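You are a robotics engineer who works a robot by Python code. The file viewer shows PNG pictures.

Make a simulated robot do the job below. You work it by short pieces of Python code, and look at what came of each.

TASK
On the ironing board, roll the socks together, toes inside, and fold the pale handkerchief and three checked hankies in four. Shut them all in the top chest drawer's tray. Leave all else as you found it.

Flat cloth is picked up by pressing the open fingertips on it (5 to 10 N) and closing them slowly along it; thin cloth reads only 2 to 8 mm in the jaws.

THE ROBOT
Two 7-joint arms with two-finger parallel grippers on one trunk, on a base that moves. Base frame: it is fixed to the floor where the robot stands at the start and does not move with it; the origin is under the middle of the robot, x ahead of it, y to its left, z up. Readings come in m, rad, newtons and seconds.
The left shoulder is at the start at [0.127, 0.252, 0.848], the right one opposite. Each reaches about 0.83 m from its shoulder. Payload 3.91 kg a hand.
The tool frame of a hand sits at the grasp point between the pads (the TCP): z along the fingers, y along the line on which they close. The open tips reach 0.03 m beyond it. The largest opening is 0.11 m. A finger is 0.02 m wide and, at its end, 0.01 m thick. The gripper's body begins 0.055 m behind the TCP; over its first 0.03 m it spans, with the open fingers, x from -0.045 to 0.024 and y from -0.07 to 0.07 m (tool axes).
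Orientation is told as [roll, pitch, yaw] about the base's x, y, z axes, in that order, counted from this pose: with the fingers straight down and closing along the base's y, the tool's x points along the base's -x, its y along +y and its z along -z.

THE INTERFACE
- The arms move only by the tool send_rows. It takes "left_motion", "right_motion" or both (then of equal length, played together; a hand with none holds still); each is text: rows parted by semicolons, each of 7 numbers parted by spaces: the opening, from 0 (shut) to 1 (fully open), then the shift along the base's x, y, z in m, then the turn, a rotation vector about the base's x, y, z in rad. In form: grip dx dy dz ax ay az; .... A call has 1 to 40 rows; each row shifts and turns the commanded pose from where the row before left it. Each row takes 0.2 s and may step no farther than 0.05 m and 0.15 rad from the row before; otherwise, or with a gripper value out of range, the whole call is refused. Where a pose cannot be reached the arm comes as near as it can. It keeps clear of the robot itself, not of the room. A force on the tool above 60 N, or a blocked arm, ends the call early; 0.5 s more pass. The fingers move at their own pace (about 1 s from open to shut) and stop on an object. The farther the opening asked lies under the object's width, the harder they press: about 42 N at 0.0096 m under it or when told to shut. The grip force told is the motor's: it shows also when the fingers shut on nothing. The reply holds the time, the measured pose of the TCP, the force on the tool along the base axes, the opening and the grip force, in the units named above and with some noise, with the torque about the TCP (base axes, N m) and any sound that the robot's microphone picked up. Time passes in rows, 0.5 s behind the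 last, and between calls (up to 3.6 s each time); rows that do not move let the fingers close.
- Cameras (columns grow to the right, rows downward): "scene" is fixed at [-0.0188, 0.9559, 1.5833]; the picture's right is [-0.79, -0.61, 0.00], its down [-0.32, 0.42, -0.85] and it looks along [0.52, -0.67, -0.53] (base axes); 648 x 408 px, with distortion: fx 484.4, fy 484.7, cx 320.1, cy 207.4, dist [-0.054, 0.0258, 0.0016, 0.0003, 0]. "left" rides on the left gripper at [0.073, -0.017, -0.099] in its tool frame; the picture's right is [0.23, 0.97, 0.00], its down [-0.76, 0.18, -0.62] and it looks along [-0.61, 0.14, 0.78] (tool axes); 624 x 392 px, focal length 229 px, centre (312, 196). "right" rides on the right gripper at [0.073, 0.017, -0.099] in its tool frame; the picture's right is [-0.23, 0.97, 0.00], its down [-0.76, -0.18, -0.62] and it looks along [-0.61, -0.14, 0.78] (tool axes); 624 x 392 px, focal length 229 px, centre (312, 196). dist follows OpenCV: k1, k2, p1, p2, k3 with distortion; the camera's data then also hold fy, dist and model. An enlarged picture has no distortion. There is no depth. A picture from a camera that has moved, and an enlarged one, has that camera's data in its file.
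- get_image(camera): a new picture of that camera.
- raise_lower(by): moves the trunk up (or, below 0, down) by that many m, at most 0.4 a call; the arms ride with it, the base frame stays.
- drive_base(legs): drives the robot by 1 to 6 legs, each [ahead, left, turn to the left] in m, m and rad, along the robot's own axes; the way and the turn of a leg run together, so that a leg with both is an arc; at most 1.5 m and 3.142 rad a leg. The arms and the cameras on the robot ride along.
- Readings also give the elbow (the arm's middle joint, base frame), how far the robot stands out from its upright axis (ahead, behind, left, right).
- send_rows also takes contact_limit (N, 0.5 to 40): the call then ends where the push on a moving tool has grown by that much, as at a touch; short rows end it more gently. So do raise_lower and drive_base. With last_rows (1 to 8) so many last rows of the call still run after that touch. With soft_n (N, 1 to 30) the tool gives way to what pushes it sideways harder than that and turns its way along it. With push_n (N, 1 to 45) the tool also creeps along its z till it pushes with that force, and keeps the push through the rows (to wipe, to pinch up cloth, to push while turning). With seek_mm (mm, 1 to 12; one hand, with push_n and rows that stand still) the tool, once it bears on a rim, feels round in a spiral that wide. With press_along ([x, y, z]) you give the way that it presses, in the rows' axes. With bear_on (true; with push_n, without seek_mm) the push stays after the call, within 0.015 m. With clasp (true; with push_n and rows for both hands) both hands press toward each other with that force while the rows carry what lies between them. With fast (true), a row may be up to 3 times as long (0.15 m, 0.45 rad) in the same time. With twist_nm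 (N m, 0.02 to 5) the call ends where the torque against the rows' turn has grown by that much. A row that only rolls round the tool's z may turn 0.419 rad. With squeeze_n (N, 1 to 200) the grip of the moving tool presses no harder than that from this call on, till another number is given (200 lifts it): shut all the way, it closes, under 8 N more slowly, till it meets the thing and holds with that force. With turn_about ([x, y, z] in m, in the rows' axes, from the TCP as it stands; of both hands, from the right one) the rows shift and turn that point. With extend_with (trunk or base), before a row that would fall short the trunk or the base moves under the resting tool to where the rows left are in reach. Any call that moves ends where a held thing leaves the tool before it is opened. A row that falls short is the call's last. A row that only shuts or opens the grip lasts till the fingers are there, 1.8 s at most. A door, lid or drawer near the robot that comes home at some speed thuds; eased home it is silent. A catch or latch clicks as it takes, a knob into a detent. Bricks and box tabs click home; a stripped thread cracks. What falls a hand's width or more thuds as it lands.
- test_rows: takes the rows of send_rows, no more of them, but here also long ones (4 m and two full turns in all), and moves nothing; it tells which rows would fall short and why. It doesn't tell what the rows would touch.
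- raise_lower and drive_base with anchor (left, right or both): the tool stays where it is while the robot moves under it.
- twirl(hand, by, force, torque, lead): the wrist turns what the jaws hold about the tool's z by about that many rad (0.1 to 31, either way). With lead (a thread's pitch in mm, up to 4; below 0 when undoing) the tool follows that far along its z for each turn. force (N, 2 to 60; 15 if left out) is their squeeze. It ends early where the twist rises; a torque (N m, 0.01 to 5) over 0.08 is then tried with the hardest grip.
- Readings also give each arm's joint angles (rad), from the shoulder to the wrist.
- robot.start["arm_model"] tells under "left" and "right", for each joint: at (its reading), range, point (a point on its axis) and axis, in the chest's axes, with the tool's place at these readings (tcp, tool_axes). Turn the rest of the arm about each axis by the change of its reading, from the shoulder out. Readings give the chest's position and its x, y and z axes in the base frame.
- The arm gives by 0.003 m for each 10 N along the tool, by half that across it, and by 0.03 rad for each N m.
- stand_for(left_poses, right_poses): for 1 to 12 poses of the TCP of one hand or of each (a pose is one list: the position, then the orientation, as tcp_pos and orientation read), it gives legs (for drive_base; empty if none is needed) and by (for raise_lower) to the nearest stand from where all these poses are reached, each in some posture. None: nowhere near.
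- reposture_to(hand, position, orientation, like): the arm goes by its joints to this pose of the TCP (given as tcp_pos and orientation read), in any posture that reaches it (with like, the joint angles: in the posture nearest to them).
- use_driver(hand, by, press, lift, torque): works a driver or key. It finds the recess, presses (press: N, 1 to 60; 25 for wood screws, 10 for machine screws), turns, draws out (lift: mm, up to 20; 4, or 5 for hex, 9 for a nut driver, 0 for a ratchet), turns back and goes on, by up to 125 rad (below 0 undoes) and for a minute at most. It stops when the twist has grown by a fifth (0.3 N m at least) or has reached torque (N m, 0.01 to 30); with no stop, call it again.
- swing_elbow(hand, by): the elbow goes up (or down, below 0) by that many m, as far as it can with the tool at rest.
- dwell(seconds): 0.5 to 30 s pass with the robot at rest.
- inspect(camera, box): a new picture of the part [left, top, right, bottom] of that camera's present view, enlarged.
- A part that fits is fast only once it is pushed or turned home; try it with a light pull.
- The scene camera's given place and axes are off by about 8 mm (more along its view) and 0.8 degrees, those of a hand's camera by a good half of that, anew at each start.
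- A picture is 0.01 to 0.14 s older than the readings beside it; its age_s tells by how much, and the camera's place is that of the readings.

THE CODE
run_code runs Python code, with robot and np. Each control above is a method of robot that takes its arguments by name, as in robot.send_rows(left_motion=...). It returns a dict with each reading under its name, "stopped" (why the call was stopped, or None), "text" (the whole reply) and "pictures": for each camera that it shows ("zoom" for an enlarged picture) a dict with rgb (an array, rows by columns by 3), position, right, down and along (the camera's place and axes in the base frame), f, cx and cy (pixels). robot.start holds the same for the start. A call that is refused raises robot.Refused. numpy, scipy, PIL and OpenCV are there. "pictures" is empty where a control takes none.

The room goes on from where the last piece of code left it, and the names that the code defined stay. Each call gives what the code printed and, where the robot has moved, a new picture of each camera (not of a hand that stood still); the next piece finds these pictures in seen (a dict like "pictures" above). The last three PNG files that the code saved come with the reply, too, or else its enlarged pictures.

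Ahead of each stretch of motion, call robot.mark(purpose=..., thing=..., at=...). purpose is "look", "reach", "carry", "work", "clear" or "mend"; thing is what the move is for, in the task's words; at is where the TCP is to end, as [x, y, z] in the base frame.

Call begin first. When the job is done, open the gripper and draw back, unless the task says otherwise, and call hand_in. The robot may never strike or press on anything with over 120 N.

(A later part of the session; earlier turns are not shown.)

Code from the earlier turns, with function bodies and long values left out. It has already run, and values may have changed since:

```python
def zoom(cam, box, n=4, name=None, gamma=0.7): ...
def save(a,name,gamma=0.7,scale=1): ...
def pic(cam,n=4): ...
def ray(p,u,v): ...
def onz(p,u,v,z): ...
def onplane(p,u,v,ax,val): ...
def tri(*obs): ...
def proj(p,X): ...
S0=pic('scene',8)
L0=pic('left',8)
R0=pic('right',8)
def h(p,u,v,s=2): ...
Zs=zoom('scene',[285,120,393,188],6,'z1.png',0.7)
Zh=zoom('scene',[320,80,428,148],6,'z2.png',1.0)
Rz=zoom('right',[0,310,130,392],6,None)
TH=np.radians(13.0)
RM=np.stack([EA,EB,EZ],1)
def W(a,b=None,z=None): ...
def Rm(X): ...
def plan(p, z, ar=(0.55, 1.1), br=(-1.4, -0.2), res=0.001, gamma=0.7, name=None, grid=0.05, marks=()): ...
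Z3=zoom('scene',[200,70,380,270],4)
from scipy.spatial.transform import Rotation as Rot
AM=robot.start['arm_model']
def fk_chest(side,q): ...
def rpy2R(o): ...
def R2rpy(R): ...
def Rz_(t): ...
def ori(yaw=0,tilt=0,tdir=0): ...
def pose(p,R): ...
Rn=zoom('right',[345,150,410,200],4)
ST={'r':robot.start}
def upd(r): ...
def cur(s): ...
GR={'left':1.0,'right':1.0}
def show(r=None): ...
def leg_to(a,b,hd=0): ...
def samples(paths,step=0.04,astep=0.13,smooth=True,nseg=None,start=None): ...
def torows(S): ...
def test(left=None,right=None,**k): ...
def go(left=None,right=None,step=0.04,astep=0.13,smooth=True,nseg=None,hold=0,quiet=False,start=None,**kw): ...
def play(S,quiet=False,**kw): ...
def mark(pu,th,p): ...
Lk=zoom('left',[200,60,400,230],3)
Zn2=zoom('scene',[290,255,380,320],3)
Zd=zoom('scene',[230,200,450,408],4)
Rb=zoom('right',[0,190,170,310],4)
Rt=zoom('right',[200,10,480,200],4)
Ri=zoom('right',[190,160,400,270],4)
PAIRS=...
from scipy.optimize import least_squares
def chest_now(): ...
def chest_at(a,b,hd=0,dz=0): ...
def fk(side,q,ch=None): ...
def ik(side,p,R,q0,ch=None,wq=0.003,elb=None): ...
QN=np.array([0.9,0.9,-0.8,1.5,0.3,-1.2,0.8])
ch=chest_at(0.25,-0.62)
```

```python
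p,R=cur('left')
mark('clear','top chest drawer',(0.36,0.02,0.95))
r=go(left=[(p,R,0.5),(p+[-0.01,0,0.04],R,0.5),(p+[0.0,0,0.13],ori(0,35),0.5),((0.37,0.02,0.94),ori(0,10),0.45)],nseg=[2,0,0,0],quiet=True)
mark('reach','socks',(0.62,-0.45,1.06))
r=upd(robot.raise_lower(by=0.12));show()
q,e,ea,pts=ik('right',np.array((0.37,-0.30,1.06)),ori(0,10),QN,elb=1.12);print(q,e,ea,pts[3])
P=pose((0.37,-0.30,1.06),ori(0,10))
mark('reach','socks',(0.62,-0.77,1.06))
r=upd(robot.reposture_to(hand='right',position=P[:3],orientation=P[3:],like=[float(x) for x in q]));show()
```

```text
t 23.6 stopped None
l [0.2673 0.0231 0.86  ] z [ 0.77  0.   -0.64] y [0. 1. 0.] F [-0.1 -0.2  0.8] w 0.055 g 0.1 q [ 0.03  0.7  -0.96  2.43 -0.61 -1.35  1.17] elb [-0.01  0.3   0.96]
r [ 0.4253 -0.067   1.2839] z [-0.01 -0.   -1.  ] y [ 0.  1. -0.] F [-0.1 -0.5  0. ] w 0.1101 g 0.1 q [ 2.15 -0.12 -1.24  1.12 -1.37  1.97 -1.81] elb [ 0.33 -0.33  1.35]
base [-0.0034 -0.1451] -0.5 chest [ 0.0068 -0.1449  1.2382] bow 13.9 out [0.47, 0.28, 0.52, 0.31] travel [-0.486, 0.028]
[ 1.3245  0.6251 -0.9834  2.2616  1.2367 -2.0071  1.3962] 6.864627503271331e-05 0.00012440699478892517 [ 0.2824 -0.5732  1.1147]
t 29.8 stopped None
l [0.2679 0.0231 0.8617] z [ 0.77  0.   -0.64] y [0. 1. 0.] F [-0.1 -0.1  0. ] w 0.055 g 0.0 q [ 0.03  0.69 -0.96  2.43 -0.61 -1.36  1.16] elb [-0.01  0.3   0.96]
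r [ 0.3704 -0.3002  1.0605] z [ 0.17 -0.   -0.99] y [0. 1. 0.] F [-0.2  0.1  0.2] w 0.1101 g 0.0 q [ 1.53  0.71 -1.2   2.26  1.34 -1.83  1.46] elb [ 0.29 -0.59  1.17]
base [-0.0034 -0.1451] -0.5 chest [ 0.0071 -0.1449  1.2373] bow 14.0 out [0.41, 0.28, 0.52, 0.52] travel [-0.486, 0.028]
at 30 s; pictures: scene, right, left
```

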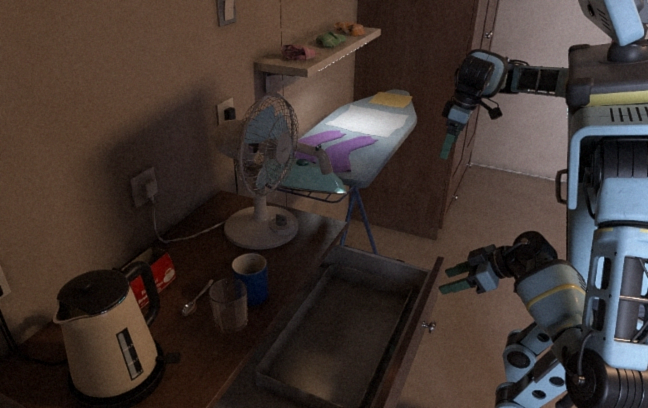

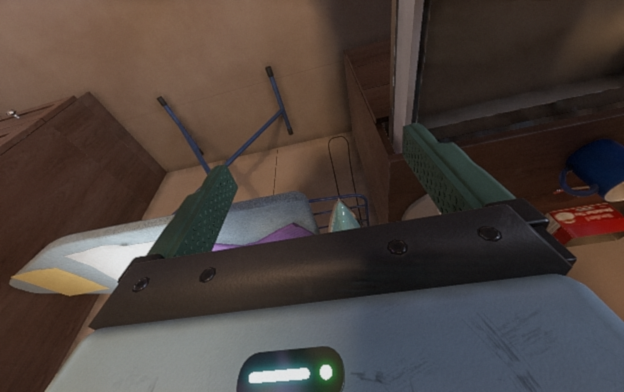

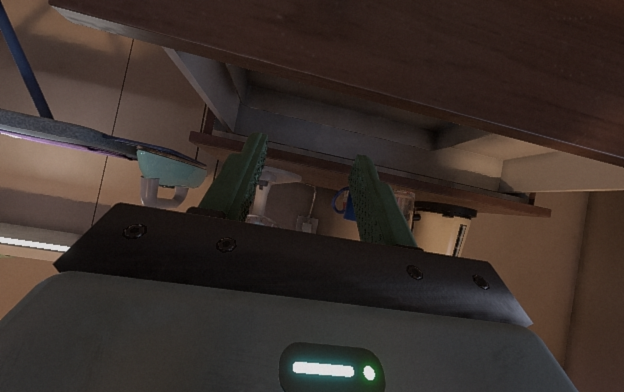

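```python
def play(S,quiet=False,**kw):
    rows={s:torows(v) for s,v in S.items()}
    n=len(next(iter(rows.values())))
    for i in range(0,n,40):
        r=upd(robot.send_rows(**{s+'_motion':';'.join(v[i:i+40]) for s,v in rows.items()},**kw))
        for s in S: GR[s]=float(S[s][min(n,i+40)][2])
        if r['stopped']: break
    if not quiet or r['stopped']: show(r)
    return r
GR['left']=0.5
mark('reach','socks',(0.62,-0.45,1.06))
t=test(left=[((0.38,0.02,1.06),ori(0,10),0.45)])
r=go(left=[((0.38,0.02,1.06),ori(0,10),0.45)],right=[((0.38,-0.30,1.06),ori(0,10),0.45)])
if not r['stopped']:
    l1=leg_to(0.0,-0.50)
    r=upd(robot.drive_base(legs=[l1,[0.24,-0.12,0.0]]));show()
```

```text
TEST 6 rows: left hand would fall short: row 1, 2, 3, 4, 5, 6 (row 1: joint 4 at its end (1 is at the shoulder); short by 0.008 m and 0.017 rad; another posture of the arm reaches the last pose; with extend_with the robot looks for a place from which the rows are in reach)
t 30.6 stopped None
l [0.2828 0.0231 0.8878] z [ 0.7   0.   -0.71] y [-0.  1.  0.] F [-0.1  0.   0.1] w 0.055 g 0.0 q [ 0.12  0.66 -0.9   2.51 -0.39 -1.5   1.04] elb [0.01 0.29 0.95]
r [ 0.3716 -0.2999  1.0598] z [ 0.17 -0.   -0.99] y [ 0.  1. -0.] F [-0.2  0.   0.5] w 0.0998 g 0.0 q [ 1.53  0.7  -1.2   2.25  1.33 -1.83  1.45] elb [ 0.29 -0.59  1.17]
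base [-0.0034 -0.1451] -0.5 chest [ 0.0066 -0.1449  1.2375] bow 14.0 out [0.41, 0.28, 0.51, 0.52] travel [-0.486, 0.028]
NOTE: ['left hand out of reach, approached as far as the arm can: row 1 (row 1: joint 4 at its end (1 is at the shoulder); short by 0.008 m and 0.017 rad)', "left joints allow a turn about the tool's z of: [5.411, -1.047]", "right joints allow a turn about the tool's z of: [1.571, -4.363]"]
t 36.1 stopped None
l [ 0.5223 -0.4518  0.8875] z [ 0.7   0.   -0.71] y [-0.  1.  0.] F [0.2 0.1 0.1] w 0.055 g 0.1 q [ 0.12  0.65 -0.9   2.51 -0.4  -1.5   1.04] elb [ 0.25 -0.18  0.95]
r [ 0.6111 -0.7748  1.0596] z [ 0.17 -0.   -0.99] y [0. 1. 0.] F [0.  0.  0.2] w 0.0998 g 0.0 q [ 1.53  0.7  -1.2   2.26  1.33 -1.83  1.45] elb [ 0.53 -1.07  1.17]
base [ 0.2371 -0.6205] -0.6 chest [ 0.2463 -0.6194  1.2375] bow 14.0 out [0.41, 0.28, 0.51, 0.52] travel [-0.486, 0.029]
at 36 s; pictures: scene, right, left
```

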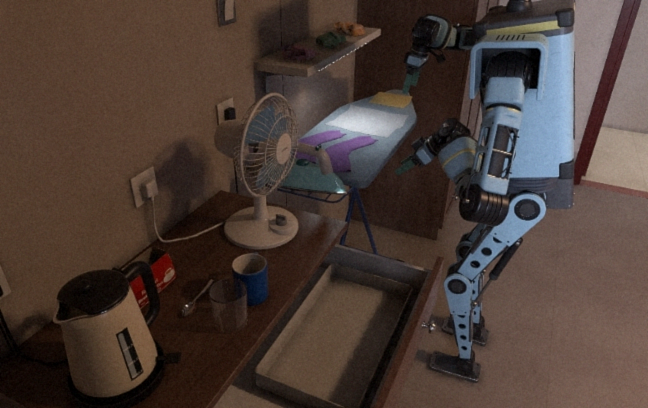

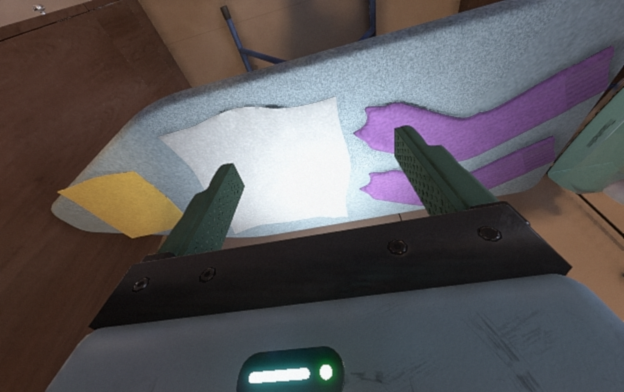

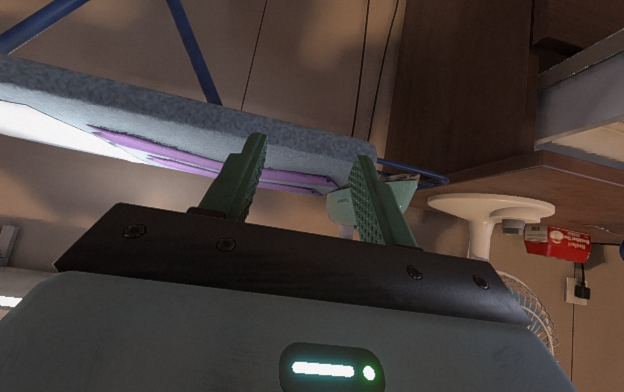

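```python
Ra=zoom('right',[330,20,624,220],4);save(Ra['rgb'],'z1.png',1,2)
Rc=zoom('right',[50,70,360,265],4);save(Rc['rgb'],'z2.png',1.3,2)
La=zoom('left',[0,60,400,220],4);save(La['rgb'],'z3.png',.8,2)
```

```text
at 36 s; pictures: z1.png, z2.png, z3.png
```

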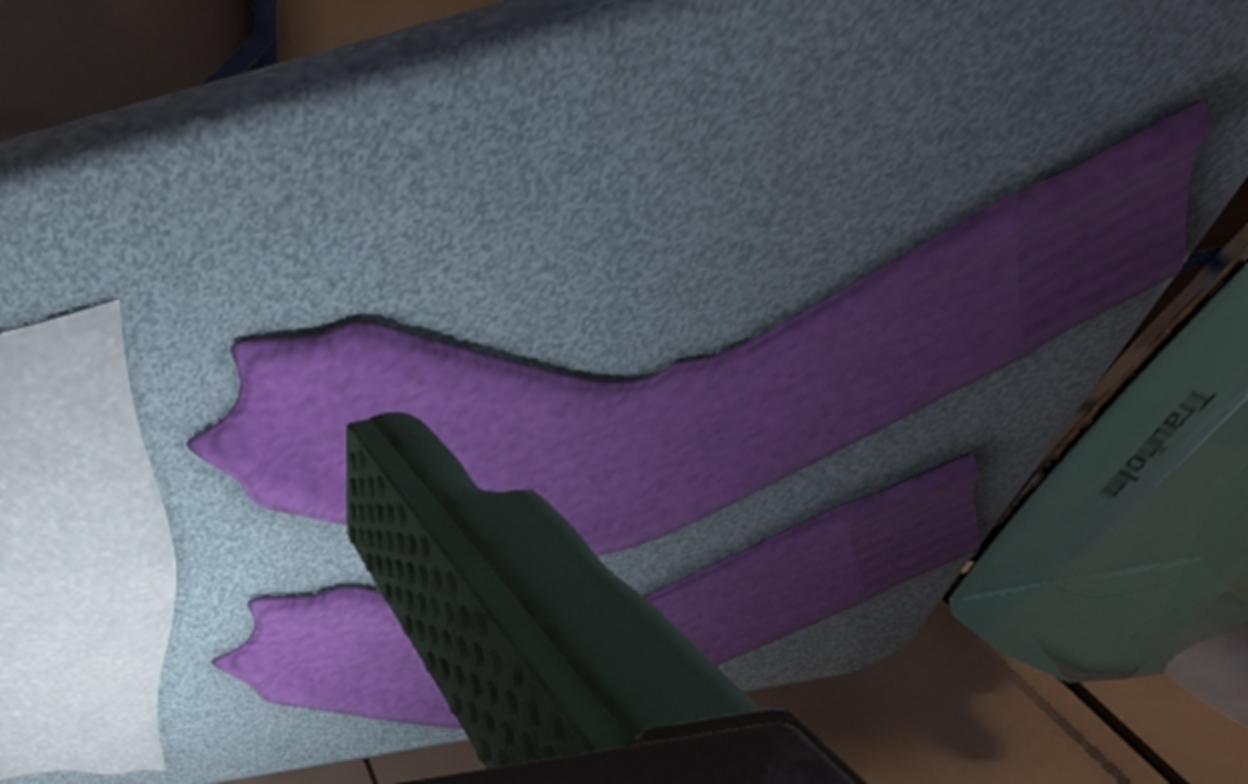

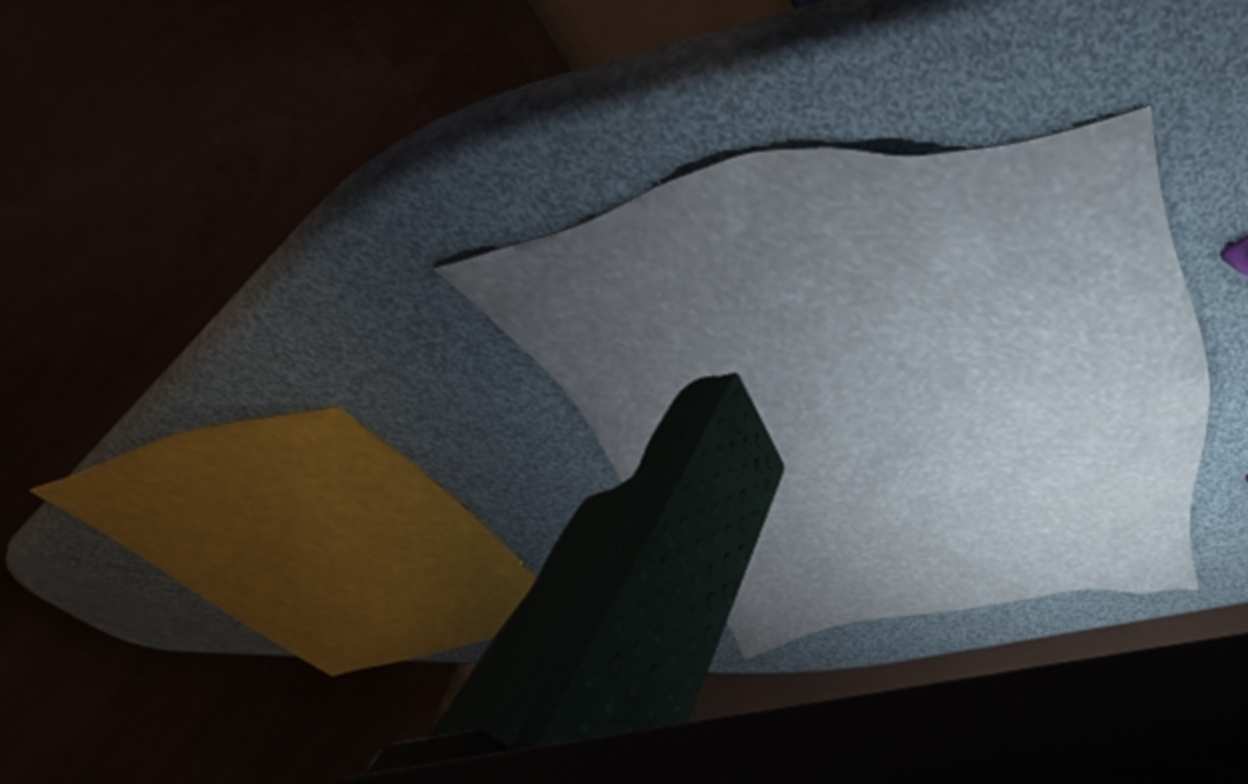

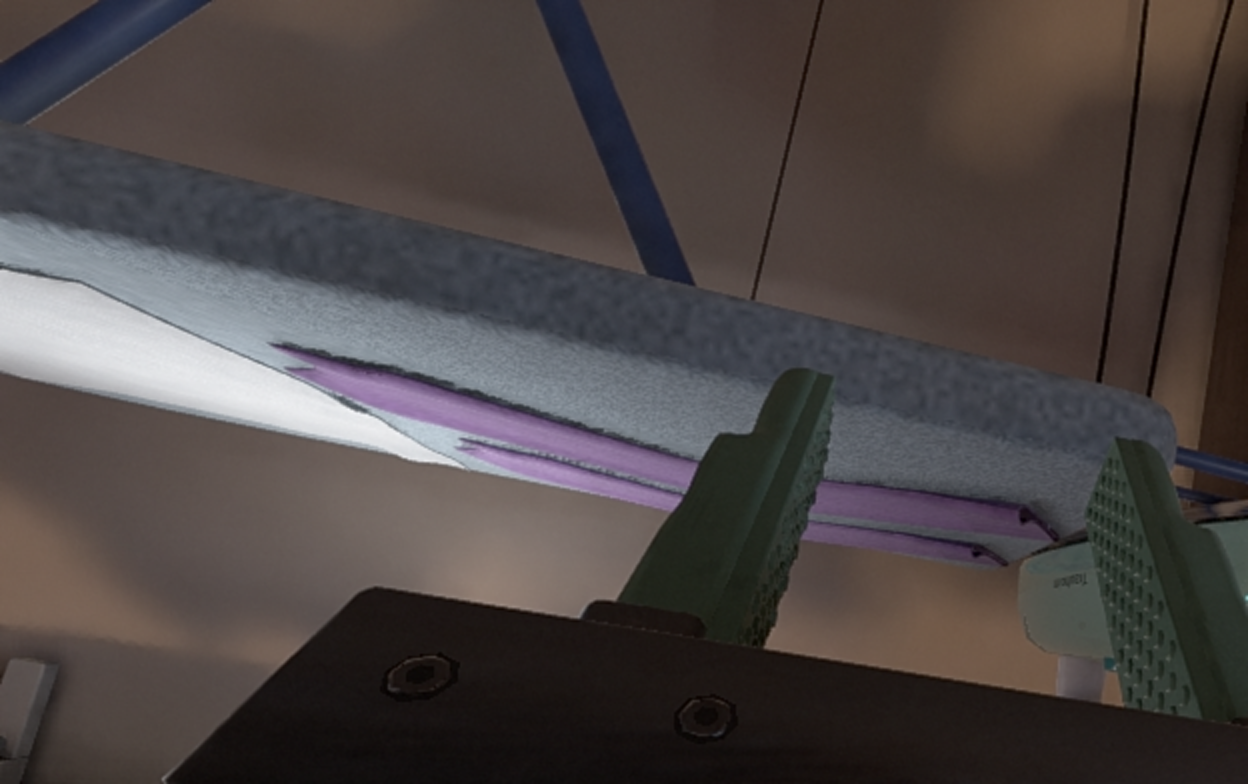

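```python
print(np.allclose(Zs['along'],S0['along']),Zs['cx'],np.allclose(Ra['along'],Rc['along']))
for n in ('S0','Zs','Zh','Zk','Zb','Z1','Z2','Z3','Zn','Zn2','Zd','S1'): globals()[n]['cam']='scene'
for n in ('R0','Rz','Rn','Rb','Rt','Ri','Ra','Rc'): globals()[n]['cam']='right'
for n in ('L0','Ln','Lk','La'): globals()[n]['cam']='left'
OB={k:list(v) for k,v in PAIRS.items()}
def add(k,*o): OB.setdefault(k,[]).extend(o)
add('hk_nl',h(Rc,1151,106),h(La,81,282));add('hk_nr',h(Rc,437,267));add('hk_fr',h(Rc,745,658))
add('hk_fl',h(Rc,1197,589),h(Zh,55,535),h(La,464,467))
add('y_nl',h(Rc,339,407),h(Rz,30,730));add('y_fr',h(Rc,333,675));add('y_nr',h(Rc,30,490),h(Zh,1107,202))
add('toe1',h(Ra,233,345),h(La,272,346));add('toe2',h(Ra,187,444),h(La,285,369))
add('toe3',h(Ra,249,604),h(Zs,738,171),h(La,458,440));add('toe4',h(Ra,212,662),h(Zs,659,128),h(La,457,448))
add('cuff1',h(Ra,1206,101),h(Zs,795,607),h(La,1022,512));add('cuff3',h(Ra,975,456),h(Zs,370,516),h(La,975,550))
add('cuff2',h(Ra,1185,268),h(La,1057,541));add('cuff4',h(Ra,977,552),h(La,1006,565))
add('knob',(Lk,343,184),(Rn,310,192),(Zn2,241,236))
add('hi1',h(L0,698,234),h(R0,948,53));add('hi2',h(L0,716,280),h(R0,1038,58));add('hi3',h(L0,742,354),h(R0,1184,66))
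add('footR',h(R0,467,286),h(L0,196,215),h(Rt,200,393))
CAL={c:np.zeros(6) for c in ('scene','left','right')}
def corr(p,x=None):
    x=CAL[p['cam']] if x is None else x
    A=np.stack([p['right'],p['down'],p['along']],1)
    U,_,Vt=np.linalg.svd(A);A=U@Vt
    B=A@Rot.from_rotvec(x[3:]).as_matrix()
    q=dict(p);q['position']=p['position']+A@x[:3];q['right'],q['down'],q['along']=B.T;q['raw']=p
    return q
def bundle(OB,flat=(),extra=None):
    keys=list(OB);X0=np.array([tri(*OB[k])[0] for k in keys]);cams=['scene','left','right']
    def f(v):
        c={n:v[6*i:6*i+6] for i,n in enumerate(cams)};X=v[19:].reshape(-1,3);e=[]
        for k,x in zip(keys,X):
            for p,u,w in OB[k]:
                o,d=ray(corr(p,c[p['cam']]),u,w);dist=np.linalg.norm(x-o)
                sig=np.hypot(0.0012 if p['cam']=='scene' else 0.002,dist*(1.5/p['f']+(0.0003 if p['cam']=='scene' else 0.002)))
                e.append(np.cross(d,x-o)/sig)
            if k in flat: e.append([(x[2]-v[18]-flat[k])/0.002])
        e.append(c['scene']/np.array([.006,.006,.01,.009,.009,.009]))
        for n in ('left','right'): e.append(c[n]/np.array([.003,.003,.005,.005,.005,.005]))
        if extra: e.append(extra(c,v[18]))
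        return np.concatenate(e)
    s=least_squares(f,np.concatenate([np.zeros(18),[0.82],X0.ravel()]),loss='soft_l1')
    print('cost',s.cost,'zb',s.x[18])
    for i,n in enumerate(cams): CAL[n]=s.x[6*i:6*i+6];print(n,CAL[n])
    return {k:Rm(x) for k,x in zip(keys,s.x[19:].reshape(-1,3))},s.x[18]
FL={k:0.003 for k in OB if k[:2] in('hk','y_')};FL.update({k:0.006 for k in OB if k[:3] in('toe','cuf')})
PT,ZB=bundle(OB,FL)
for k,x in PT.items(): print(k,x,tri(*[(corr(p),u,v) for p,u,v in OB[k]])[1])
```

```text
True 210.4 True
cost 10.966241932412293 zb 0.8319481146862673
scene [ 0.0007  0.0057  0.0002  0.0064  0.0014 -0.0094]
left [-0.001   0.0014 -0.0012  0.0002 -0.0013 -0.0076]
right [ 0.0008 -0.0003  0.0055  0.0021  0.0061  0.0083]
hk_nl [ 0.6722 -0.7432  0.835 ] [0.001, 0.0013, 0.0005, 0.0011]
hk_nr [ 0.6656 -1.0106  0.8352] [0.0005, 0.0006, 0.0001]
hk_fr [ 0.9402 -1.0269  0.8347] [0.0015, 0.0005, 0.0011]
y_fl [ 0.8782 -1.0938  0.8349] [0.0007, 0.0007]
y_fr [ 0.8846 -1.2582  0.835 ] [0.002, 0.0014, 0.001]
y_nl [ 0.7124 -1.0966  0.8354] [0.001, 0.0009, 0.0008, 0.0007]
toe1 [ 0.6989 -0.7047  0.8363] [0.0004, 0.0003, 0.0003, 0.0004]
toe2 [ 0.7353 -0.7254  0.8367] [0.0003, 0.0002, 0.0005, 0.0003]
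chest [ 0.6123 -0.1799  0.7964] [0.0007, 0.0007]
tray1 [ 0.383  -0.0938  0.6994] [0.0003, 0.0003]
tray2 [ 0.6244 -0.0951  0.6966] [0.0, 0.0]
tray3 [0.6266 0.3298 0.6923] [0.0007, 0.0007]
dfront [ 0.3223 -0.1685  0.7684] [0.001, 0.001]
iron [ 0.663  -0.2949  0.8245] [0.0004, 0.0004]
hk_fl [ 0.9479 -0.7606  0.8351] [0.0016, 0.0005, 0.0019]
y_nr [ 0.718  -1.2617  0.8349] [0.0005, 0.0005]
toe3 [ 0.829  -0.7052  0.8364] [0.0005, 0.0005, 0.0001]
toe4 [ 0.8651 -0.7251  0.8366] [0.0, 0.0009, 0.0009]
cuff1 [ 0.6937 -0.4115  0.841 ] [0.0005, 0.0006, 0.0002]
cuff3 [ 0.8238 -0.4111  0.8409] [0.0006, 0.001, 0.0005]
cuff2 [ 0.7545 -0.3776  0.8386] [0.0006, 0.0006]
cuff4 [ 0.8868 -0.3773  0.8381] [0.0006, 0.0006]
knob [0.6007 0.0238 0.6922] [0.0004, 0.001, 0.0007]
hi1 [0.6112 0.4541 0.1399] [0.0023, 0.0023]
hi2 [0.6093 0.455  0.3309] [0.0007, 0.0007]
hi3 [0.6084 0.4536 0.5159] [0.0017, 0.0017]
footR [ 0.629 -0.517  0.004] [0.0053, 0.0092, 0.0056]
at 36 s; pictures: none, as the robot has not moved
```

```python
def Z(cam,box,n=3,name=None,gamma=0.7,scale=2):
    p=zoom(cam,box,n);p['cam']=cam
    if name: save(p['rgb'],name,gamma,scale)
    return corr(p)
def P_(cam,n=3,name=None,gamma=0.7,scale=2):
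    p=pic(cam,n);p['cam']=cam
    if name: save(p['rgb'],name,gamma,scale)
    return corr(p)
def sbox(pts,m=6,p=None):
    uv=proj(corr(p or S0),W(np.array(pts,float)))
    return [int(uv[:,0].min()-m),int(uv[:,1].min()-m),int(uv[:,0].max()+m+1),int(uv[:,1].max()+m+1)]
plan(corr(Ra),0.838,(0.58,1.02),(-0.8,-0.28),0.0005,0.8,'p1.png',0.02);
# shelf with the calibrated scene camera, and left/right views
Ls=Z('left',[0,200,110,330],3,'z1.png')
Zk2=Z('scene',[245,15,390,105],3,'z2.png')
```

```text
at 36 s; pictures: p1.png, z1.png, z2.png
```

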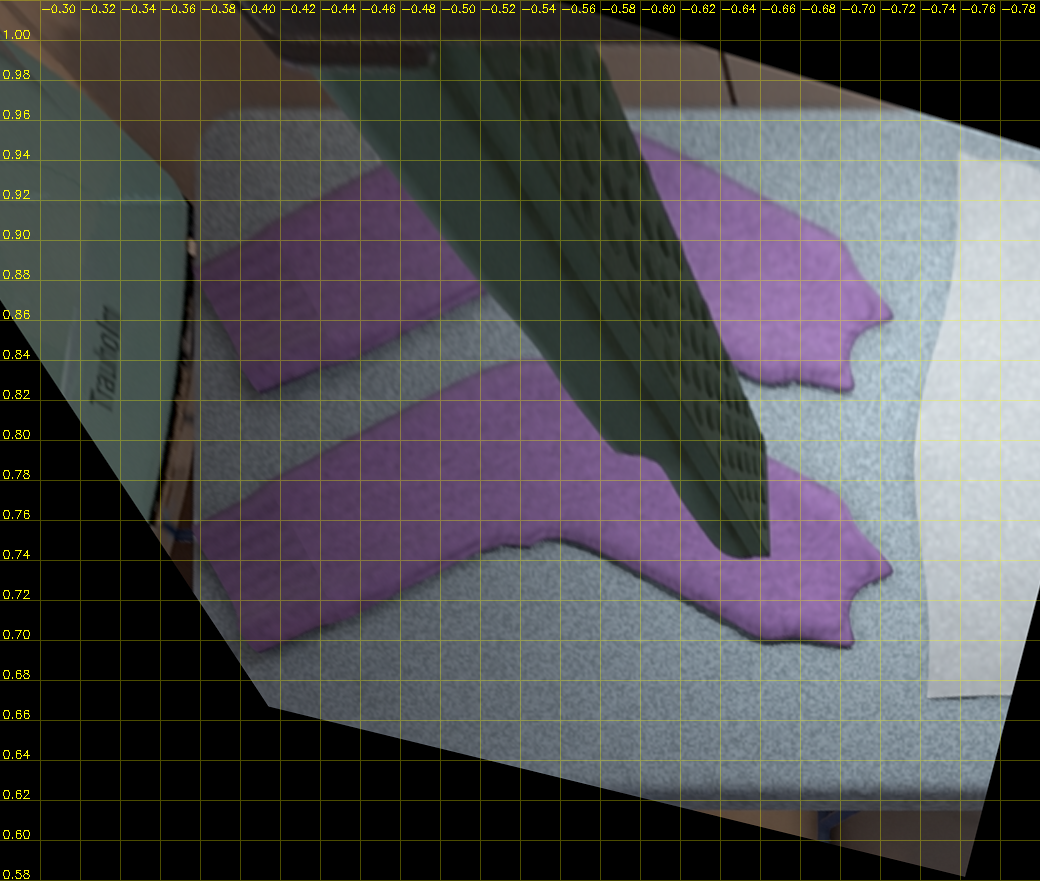

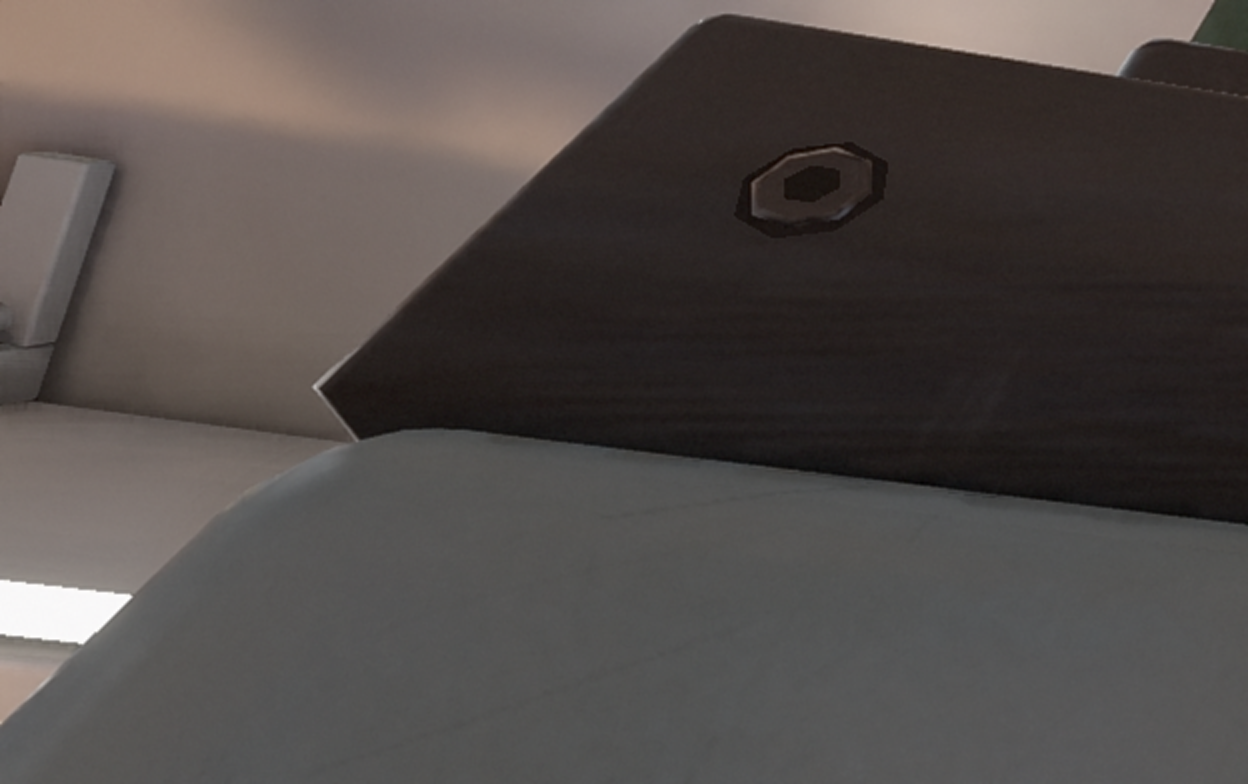

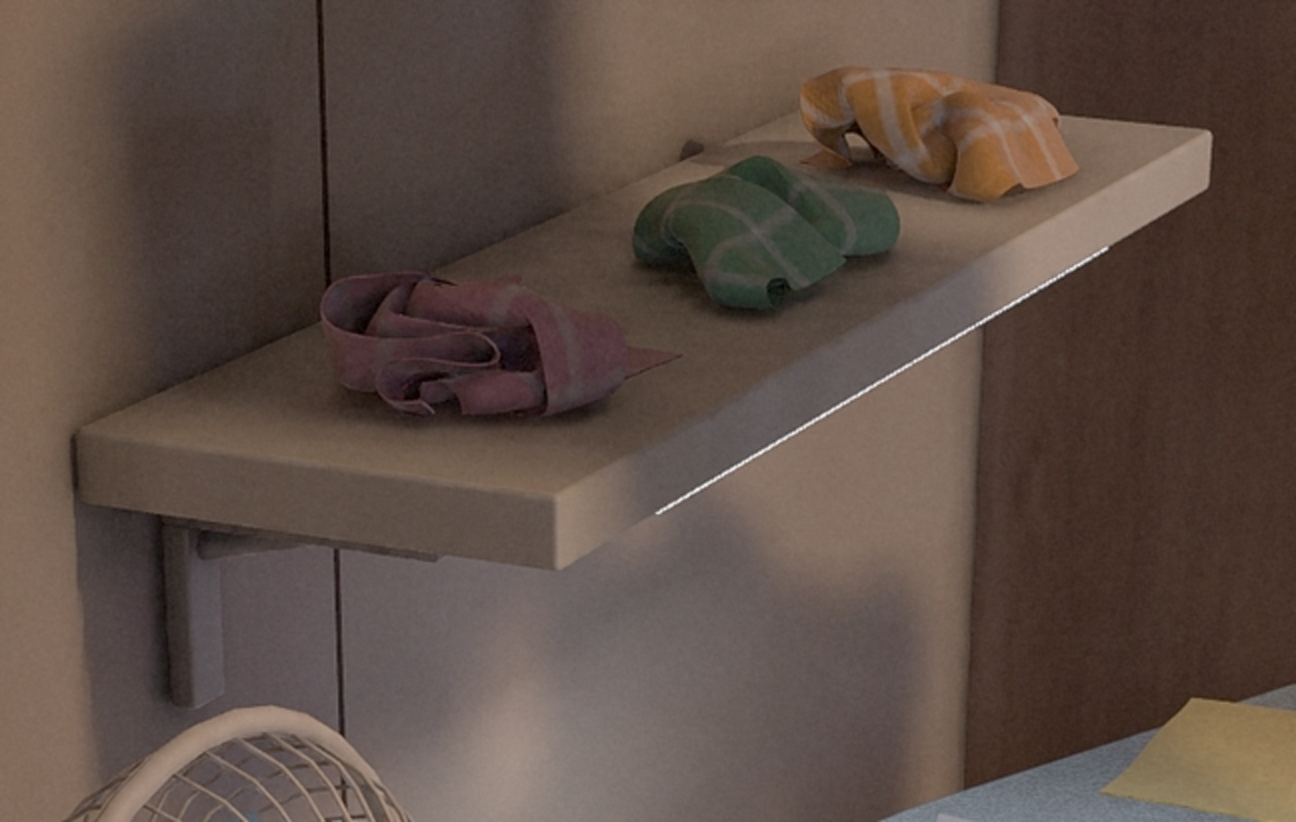

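```python
o1,d1=ray(*h(Ls,40,402));_,d2=ray(*h(Ls,355,440));n=np.cross(d1,d2)
o,d=ray(*h(Zk2,78,503));X=o+d*((o1-o)@n)/(d@n);print('back bottom',Rm(X))
zs=X[2]
print('front bottom',Rm(onz(*h(Zk2,558,569),zs)),Rm(onz(*h(Zk2,1210,187),zs)))
Xf=Rm(onz(*h(Zk2,558,569),zs));o,d=ray(*h(Zk2,558,493));o=Rm(o);d=Rm(d);print('top',o+d*(Xf[1]-o[1])/d[1])
# iron handle
Zi=corr(Z3)
for u,v in ((762,315),(770,312),(690,300),(795,428)):
    o,d=ray(*h(Zi,u,v));o=Rm(o);d=Rm(d);print('iron',o+d*(-0.295-o[1])/d[1])
for u,v in ((590,97),(625,325),(520,515),(683,270)):
    o,d=ray(*h(Zi,u,v));o=Rm(o);d=Rm(d);print('fan',o+d*(-0.02-o[1])/d[1])
print('fan base',Rm(onz(*h(Zi,530,650),0.80)))
print('wardrobe',Rm(onz(*h(corr(Zd),1026,156),0)))
```

```text
back bottom [ 1.0704 -0.4409  1.1227]
front bottom [ 0.8712 -0.4451  1.1227] [ 0.8638 -1.1602  1.1227]
top [ 0.871  -0.4451  1.1502]
iron [ 0.7641 -0.295   0.9636]
iron [ 0.7576 -0.295   0.9673]
iron [ 0.8244 -0.295   0.9641]
iron [ 0.7356 -0.295   0.8748]
fan [ 0.7462 -0.02    1.2147]
fan [ 0.7283 -0.02    1.0762]
fan [ 0.8121 -0.02    0.9226]
fan [ 0.6883 -0.02    1.1194]
fan base [ 0.8238 -0.0393  0.8   ]
wardrobe [ 0.5159 -1.368   0.    ]
at 36 s; pictures: none, as the robot has not moved
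```

```python
OBS={'shelf':([0.865,-1.165,1.117],[1.07,-0.44,1.151]),'wall':([1.068,-2,0],[1.2,1,2]),'brk1':([0.93,-0.52,1.09],[1.07,-0.48,1.125]),'brk2':([0.93,-1.12,1.09],[1.07,-1.08,1.125]),
 'ironbody':([0.66,-0.378,0.80],[0.93,-0.22,0.885]),'ironhandle':([0.715,-0.32,0.85],[0.93,-0.27,0.972]),'fan':([0.68,-0.17,0.80],[0.97,0.12,1.23]),
 'ward':([0.49,-2.2,0],[1.07,-1.36,2]),'board':([0.615,-1.33,0.79],[0.968,-0.375,0.832]),'chest':([0.61,-0.185,0],[1.07,0.69,0.798]),
 'dfront':([0.29,-0.17,0.59],[0.343,0.66,0.77]),'dside':([0.33,-0.15,0.6],[0.62,-0.125,0.745])}
def bodypts(side,P,R,pts,g):
    Rr=RM.T@R;L=[];w=g*0.11
    for sy in (-1,1):
        for z in (-0.05,-0.02,0.005):
            for x in (-0.01,0.01): L.append(('fing',P+Rr@[x,sy*(w/2+0.013),z],0))
    for x in (-0.045,0.024):
        for y in (-0.07,-0.035,0,0.035,0.07):
            for z in (-0.055,-0.1): L.append(('body',P+Rr@[x,y,z],0))
    L.append(('cam',P+Rr@[0.078,-0.017 if side=='left' else 0.017,-0.106],0.022))
    L.append(('flange',P+Rr@[0,0,-0.135],0.038));L.append(('wrist',pts[5],0.05))
    d=pts[4]-pts[5];d/=np.linalg.norm(d)
    for t in (0.1,0.14,0.18): L.append(('fore',pts[5]+d*t,0.075))
    L.append(('fore',pts[5]+d*0.24,0.06));L.append(('elbow',pts[3],0.065))
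    for t in (0.25,0.5,0.75): L.append(('upper',pts[3]*(1-t)+pts[1]*t,0.06))
    return L
def clearance(S,ch=None,q0=None,every=1,skip=(),thr=0.04):
    res={};BP={}
    for s,L in S.items():
        q=np.array(ST['r'][s+'_joint angles']) if not(q0 and s in q0) else q0[s];worst=0;BP[s]=[]
        for i,(p,R,g) in enumerate(L):
            if i%every and i!=len(L)-1: continue
            q,e,ea,pts=ik(s,p,R,q,ch);worst=max(worst,e+0.1*ea)
            B=bodypts(s,p,R,pts,g);BP[s].append(B)
            X=np.array([b[1] for b in B]);rr=np.array([b[2] for b in B])
            for n,(lo,hi) in OBS.items():
                if n in skip: continue
                D=np.maximum(np.array(lo)-X,X-np.array(hi));d=np.linalg.norm(np.maximum(D,0),axis=1)+np.minimum(D.max(1),0)-rr
                if n=='board': d=np.where([b[0]=='fing' for b in B],9,d)
                j=d.argmin()
                if d[j]<res.get((s,n),(thr,))[0]: res[(s,n)]=(round(float(d[j]),3),B[j][0],i)
        print(s,'ik err %.4f'%worst,'q',q.round(2),'elb',pts[3].round(2))
    if len(BP)==2:
        best=(9,)
        for i,(A,B) in enumerate(zip(BP['left'],BP['right'])):
            D=np.linalg.norm(np.array([a[1] for a in A])[:,None]-np.array([b[1] for b in B])[None],axis=2)-np.array([a[2] for a in A])[:,None]-np.array([b[2] for b in B])[None]
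            j,k=np.unravel_index(D.argmin(),D.shape)
            if D[j,k]<best[0]: best=(round(float(D[j,k]),3),A[j][0],B[k][0],i*every)
        print('hands',best)
    print('near:',res)
def check(left=None,right=None,**k):
    t=test(left,right,**k)
    paths={s:w for s,w in (('left',left),('right',right)) if w}
    n=len(next(iter(paths.values())))
    for s in ('left','right'):
        if s not in paths: paths[s]=[(None,)]*n
    clearance(samples(paths,**k),every=2)
    return 'every row' in t['text']
def play(S,quiet=False,force=False,**kw):
    rows={s:torows(v) for s,v in S.items()}
    n=len(next(iter(rows.values())))
    for i in range(0,n,40):
        M={s+'_motion':';'.join(v[i:i+40]) for s,v in rows.items()}
        if not force:
            t=robot.test_rows(**M)['text']
            if 'every row' not in t: raise RuntimeError('not run (rows from %d): '%i+t)
        r=upd(robot.send_rows(**M,**kw))
        for s in S: GR[s]=float(S[s][min(n,i+40)][2])
        odd=[l for l in r['text'].split('\n') if not l.startswith(('time_s','left_','right_','trunk travel','robot x','stands out','chest ','left joints allow','right joints allow'))]
        if r['stopped'] or any('out of reach' in l for l in odd): show(r);return r
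        if quiet and odd: print(odd)
    if not quiet: show(r)
    return r
def tcp(tip,R): return np.array(tip,float)-0.03*(RM.T@R[:,2])
GR['left']=0.5;GR['right']=0.907
ZB=0.832
RL=ori(25,24,25);RR=ori(-26,24,-26)
tL=np.array([0.871,-0.431,ZB+0.012]);tR=np.array([0.874,-0.669,ZB+0.012])
UP=np.array([0,0,1.])
pl=[((0.62,-0.45,0.95),ori(8,35,8),0.45),(tcp(tL,RL)+[-0.08,0,0.065],RL,0.4),(tcp(tL,RL)+0.02*UP,RL,0.38)]
pr=[((0.67,-0.75,1.02),ori(-8,15,-8),0.7),(tcp(tR,RR)+[-0.08,0,0.065],RR,0.45),(tcp(tR,RR)+0.02*UP,RR,0.38)]
check(pl,pr)
```

```text
TEST 11 rows: left hand would fall short: row 1 (row 1: joint 4 at its end (1 is at the shoulder); short by 0.033 m and 0.052 rad; another posture of the arm reaches the last pose; with extend_with the robot looks for a place from which the rows are in reach)
left ik err 0.0000 q [ 1.    0.12 -0.52  1.23  0.12 -1.58  0.86] elb [ 0.51 -0.34  1.01]
right ik err 0.0000 q [ 1.45 -0.   -1.45  0.87  0.8  -1.34  1.4 ] elb [ 0.58 -0.84  1.12]
hands (0.047, 'body', 'body', 8)
near: {('left', 'ironbody'): (0.023, 'fing', 11), ('left', 'ironhandle'): (0.039, 'fore', 11), ('right', 'shelf'): (0.038, 'wrist', 11)}
at 36 s; pictures: scene
```

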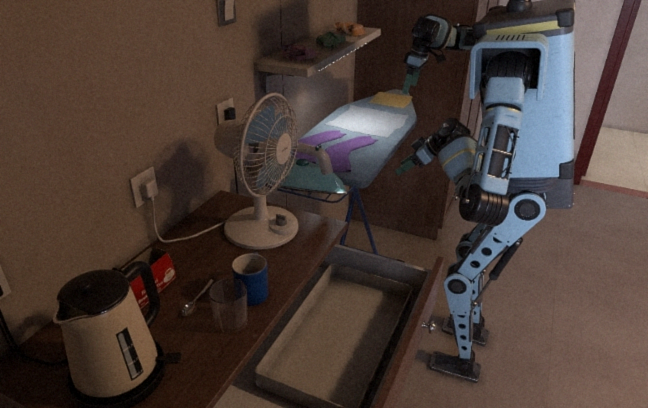

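```python
pl=[((0.63,-0.45,0.905),ori(5,38,5),0.45),(tcp(tL,RL)+[-0.08,0,0.055],RL,0.4),(tcp(tL,RL)+0.02*UP,RL,0.38)]
check(pl,pr)
S=samples({'left':pl});print(np.array([s[0] for s in S['left']]))
```

```text
TEST 11 rows: every row is in reach
left ik err 0.0000 q [ 1.    0.13 -0.55  1.23  0.15 -1.57  0.87] elb [ 0.51 -0.34  1.01]
right ik err 0.0000 q [ 1.45 -0.   -1.45  0.87  0.8  -1.34  1.4 ] elb [ 0.58 -0.84  1.12]
hands (0.047, 'body', 'body', 10)
near: {('left', 'ironbody'): (0.023, 'fing', 11), ('left', 'ironhandle'): (0.037, 'fore', 11), ('right', 'shelf'): (0.038, 'wrist', 11)}
[[ 0.5223 -0.4518  0.8875]
 [ 0.5577 -0.4515  0.8935]
 [ 0.5936 -0.4509  0.8993]
 [ 0.63   -0.45    0.905 ]
 [ 0.6682 -0.4473  0.9115]
 [ 0.7078 -0.4426  0.9185]
 [ 0.746  -0.4381  0.9241]
 [ 0.7799 -0.4362  0.9264]
 [ 0.8095 -0.4362  0.9215]
 [ 0.8363 -0.4362  0.9089]
 [ 0.8599 -0.4362  0.8914]]
at 36 s; pictures: scene
```

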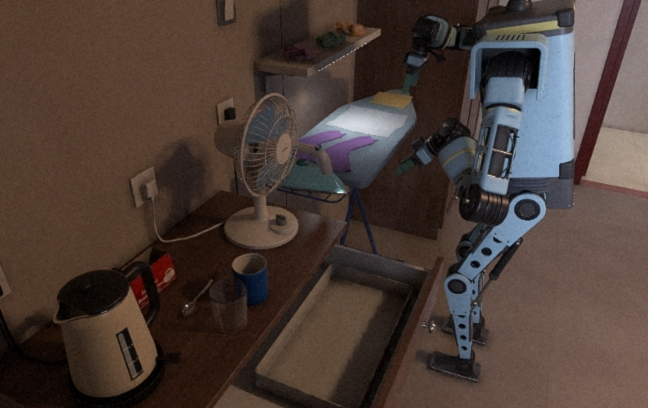

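```python
mark('reach','socks',tcp(tL,RL))
r=go(pl[:2],pr[:2])
clearance(samples({'left':[pl[2],(tcp(tL,RL),)],'right':[pr[2],(tcp(tR,RR),)]}))
SB=[285,95,420,190]
Zq=Z('scene',SB,3,'z1.png')
```

```text
t 38.2 stopped None
l [ 0.7796 -0.4373  0.9265] z [ 0.36  0.17 -0.92] y [-0.42  0.91  0.  ] F [-0.6  0.5  0.3] w 0.0442 g 0.0 q [ 0.84  0.21 -0.53  1.67  0.14 -1.84  0.93] elb [ 0.47 -0.31  0.98]
r [ 0.7827 -0.6642  0.936 ] z [ 0.36 -0.18 -0.91] y [0.44 0.9  0.  ] F [ 0.2 -0.3  0.3] w 0.049 g 0.1 q [ 1.48  0.19 -1.48  1.42  0.83 -1.58  1.67] elb [ 0.58 -0.91  1.13]
base [ 0.2375 -0.6207] -0.6 chest [ 0.2456 -0.6191  1.2378] bow 13.9 out [0.58, 0.28, 0.37, 0.35] travel [-0.486, 0.029]
NOTE: ["left joints allow a turn about the tool's z of: [4.712, -1.92]", "right joints allow a turn about the tool's z of: [2.094, -4.887]"]
left ik err 0.0000 q [ 0.99  0.12 -0.55  1.18  0.13 -1.52  0.87] elb [ 0.51 -0.34  1.01]
right ik err 0.0000 q [ 1.44 -0.03 -1.5   0.8   0.82 -1.28  1.4 ] elb [ 0.57 -0.83  1.11]
hands (0.047, 'body', 'body', 1)
near: {('left', 'ironbody'): (0.023, 'fing', 4), ('left', 'ironhandle'): (0.033, 'fore', 4), ('right', 'shelf'): (0.038, 'wrist', 3)}
at 38 s; pictures: scene, right, left, z1.png
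```

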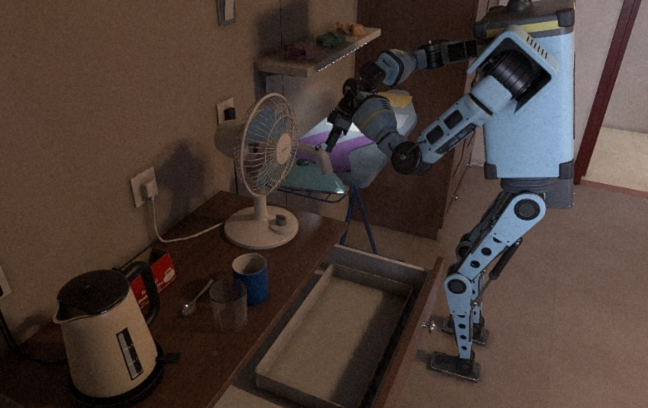

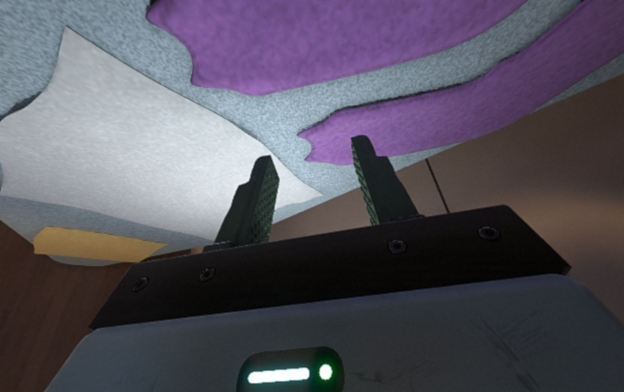

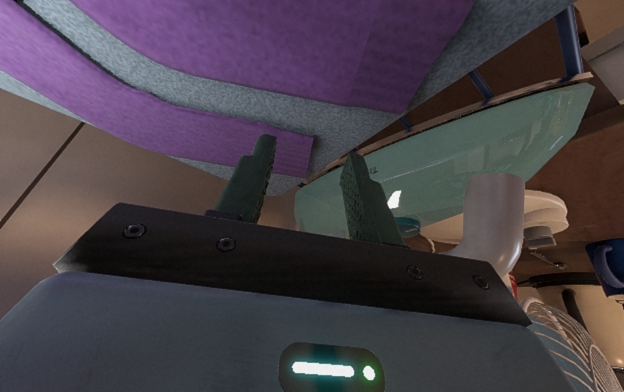

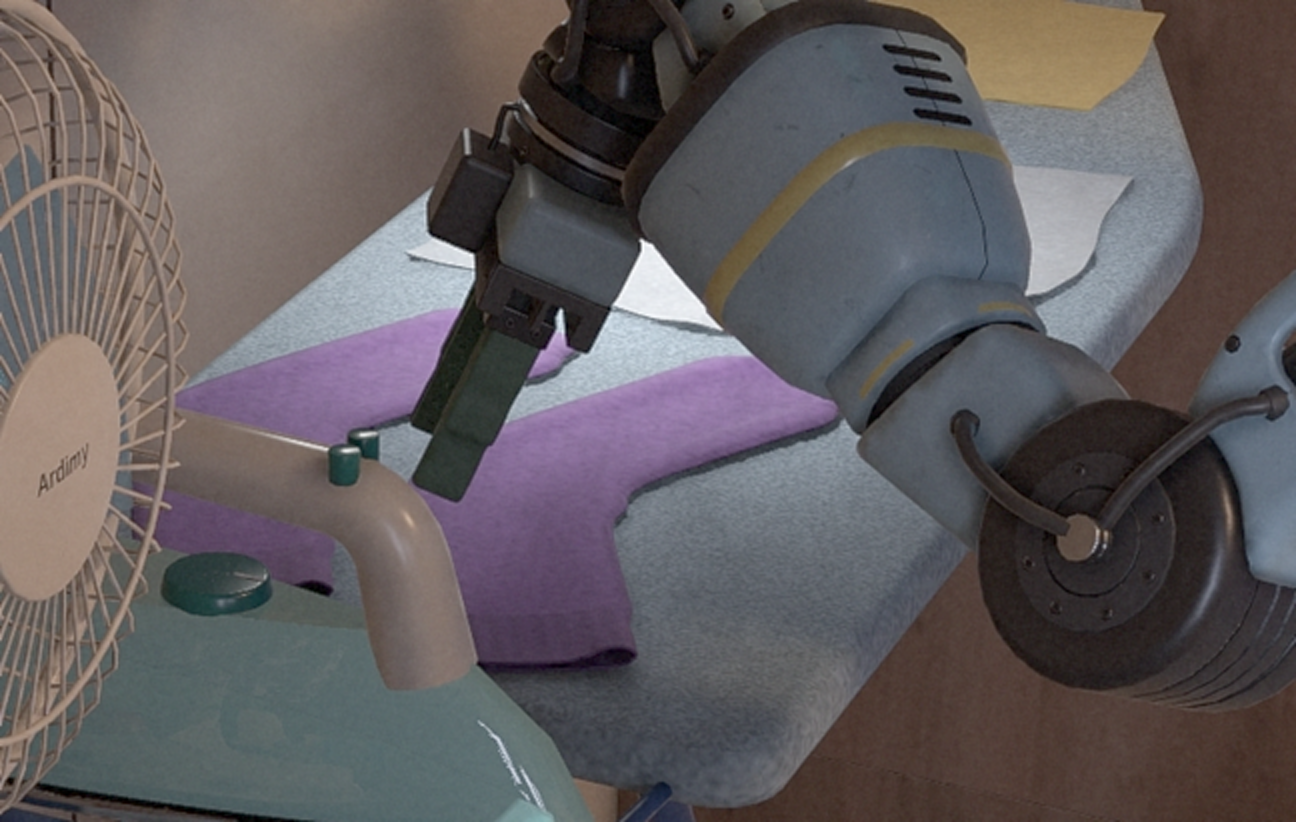

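```python
r=go([pl[2],(tcp(tL,RL),)],[pr[2],(tcp(tR,RR),)],step=[0.035,0.012],quiet=True)
def tipof(s):
    p,R=cur(s);return p+0.03*(RM.T@R[:,2])
def rows_const(gs): return ';'.join('%.4f 0 0 0 0 0 0'%g for g in gs)
def press(sides,n=6,rows=4,**kw):
    r=upd(robot.send_rows(**{s+'_motion':rows_const([GR[s]]*rows) for s in sides},push_n=n,press_along=[0,0,-1],**kw));show(r)
    print({s:tipof(s) for s in sides});return r
press(['left','right'])
Lq=Z('left',[190,60,430,240],2,'z1.png');Rq=Z('right',[190,60,430,240],2,'z2.png')
```

```text
t 40.5 stopped None
l [ 0.8596 -0.4354  0.8714] z [ 0.38  0.17 -0.91] y [-0.42  0.91 -0.  ] F [0.6 0.3 6.6] w 0.0413 g 0.1 q [ 0.98  0.12 -0.54  1.19  0.12 -1.51  0.87] elb [ 0.51 -0.34  1.  ]
r [ 0.8629 -0.663   0.8705] z [ 0.37 -0.18 -0.91] y [ 0.44  0.9  -0.  ] F [ 0.2 -0.8  7.3] w 0.041 g 0.0 q [ 1.43 -0.04 -1.47  0.78  0.79 -1.28  1.39] elb [ 0.57 -0.83  1.11]
base [ 0.2375 -0.6207] -0.6 chest [ 0.2442 -0.6192  1.2382] bow 13.8 out [0.66, 0.28, 0.35, 0.31] travel [-0.486, 0.029]
NOTE: ["left joints allow a turn about the tool's z of: [4.363, -2.443]", "right joints allow a turn about the tool's z of: [1.745, -4.538]"]
{'left': array([ 0.871 , -0.4303,  0.8441]), 'right': array([ 0.874 , -0.6685,  0.8432])}
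at 41 s; pictures: scene, right, left, z1.png, z2.png
```

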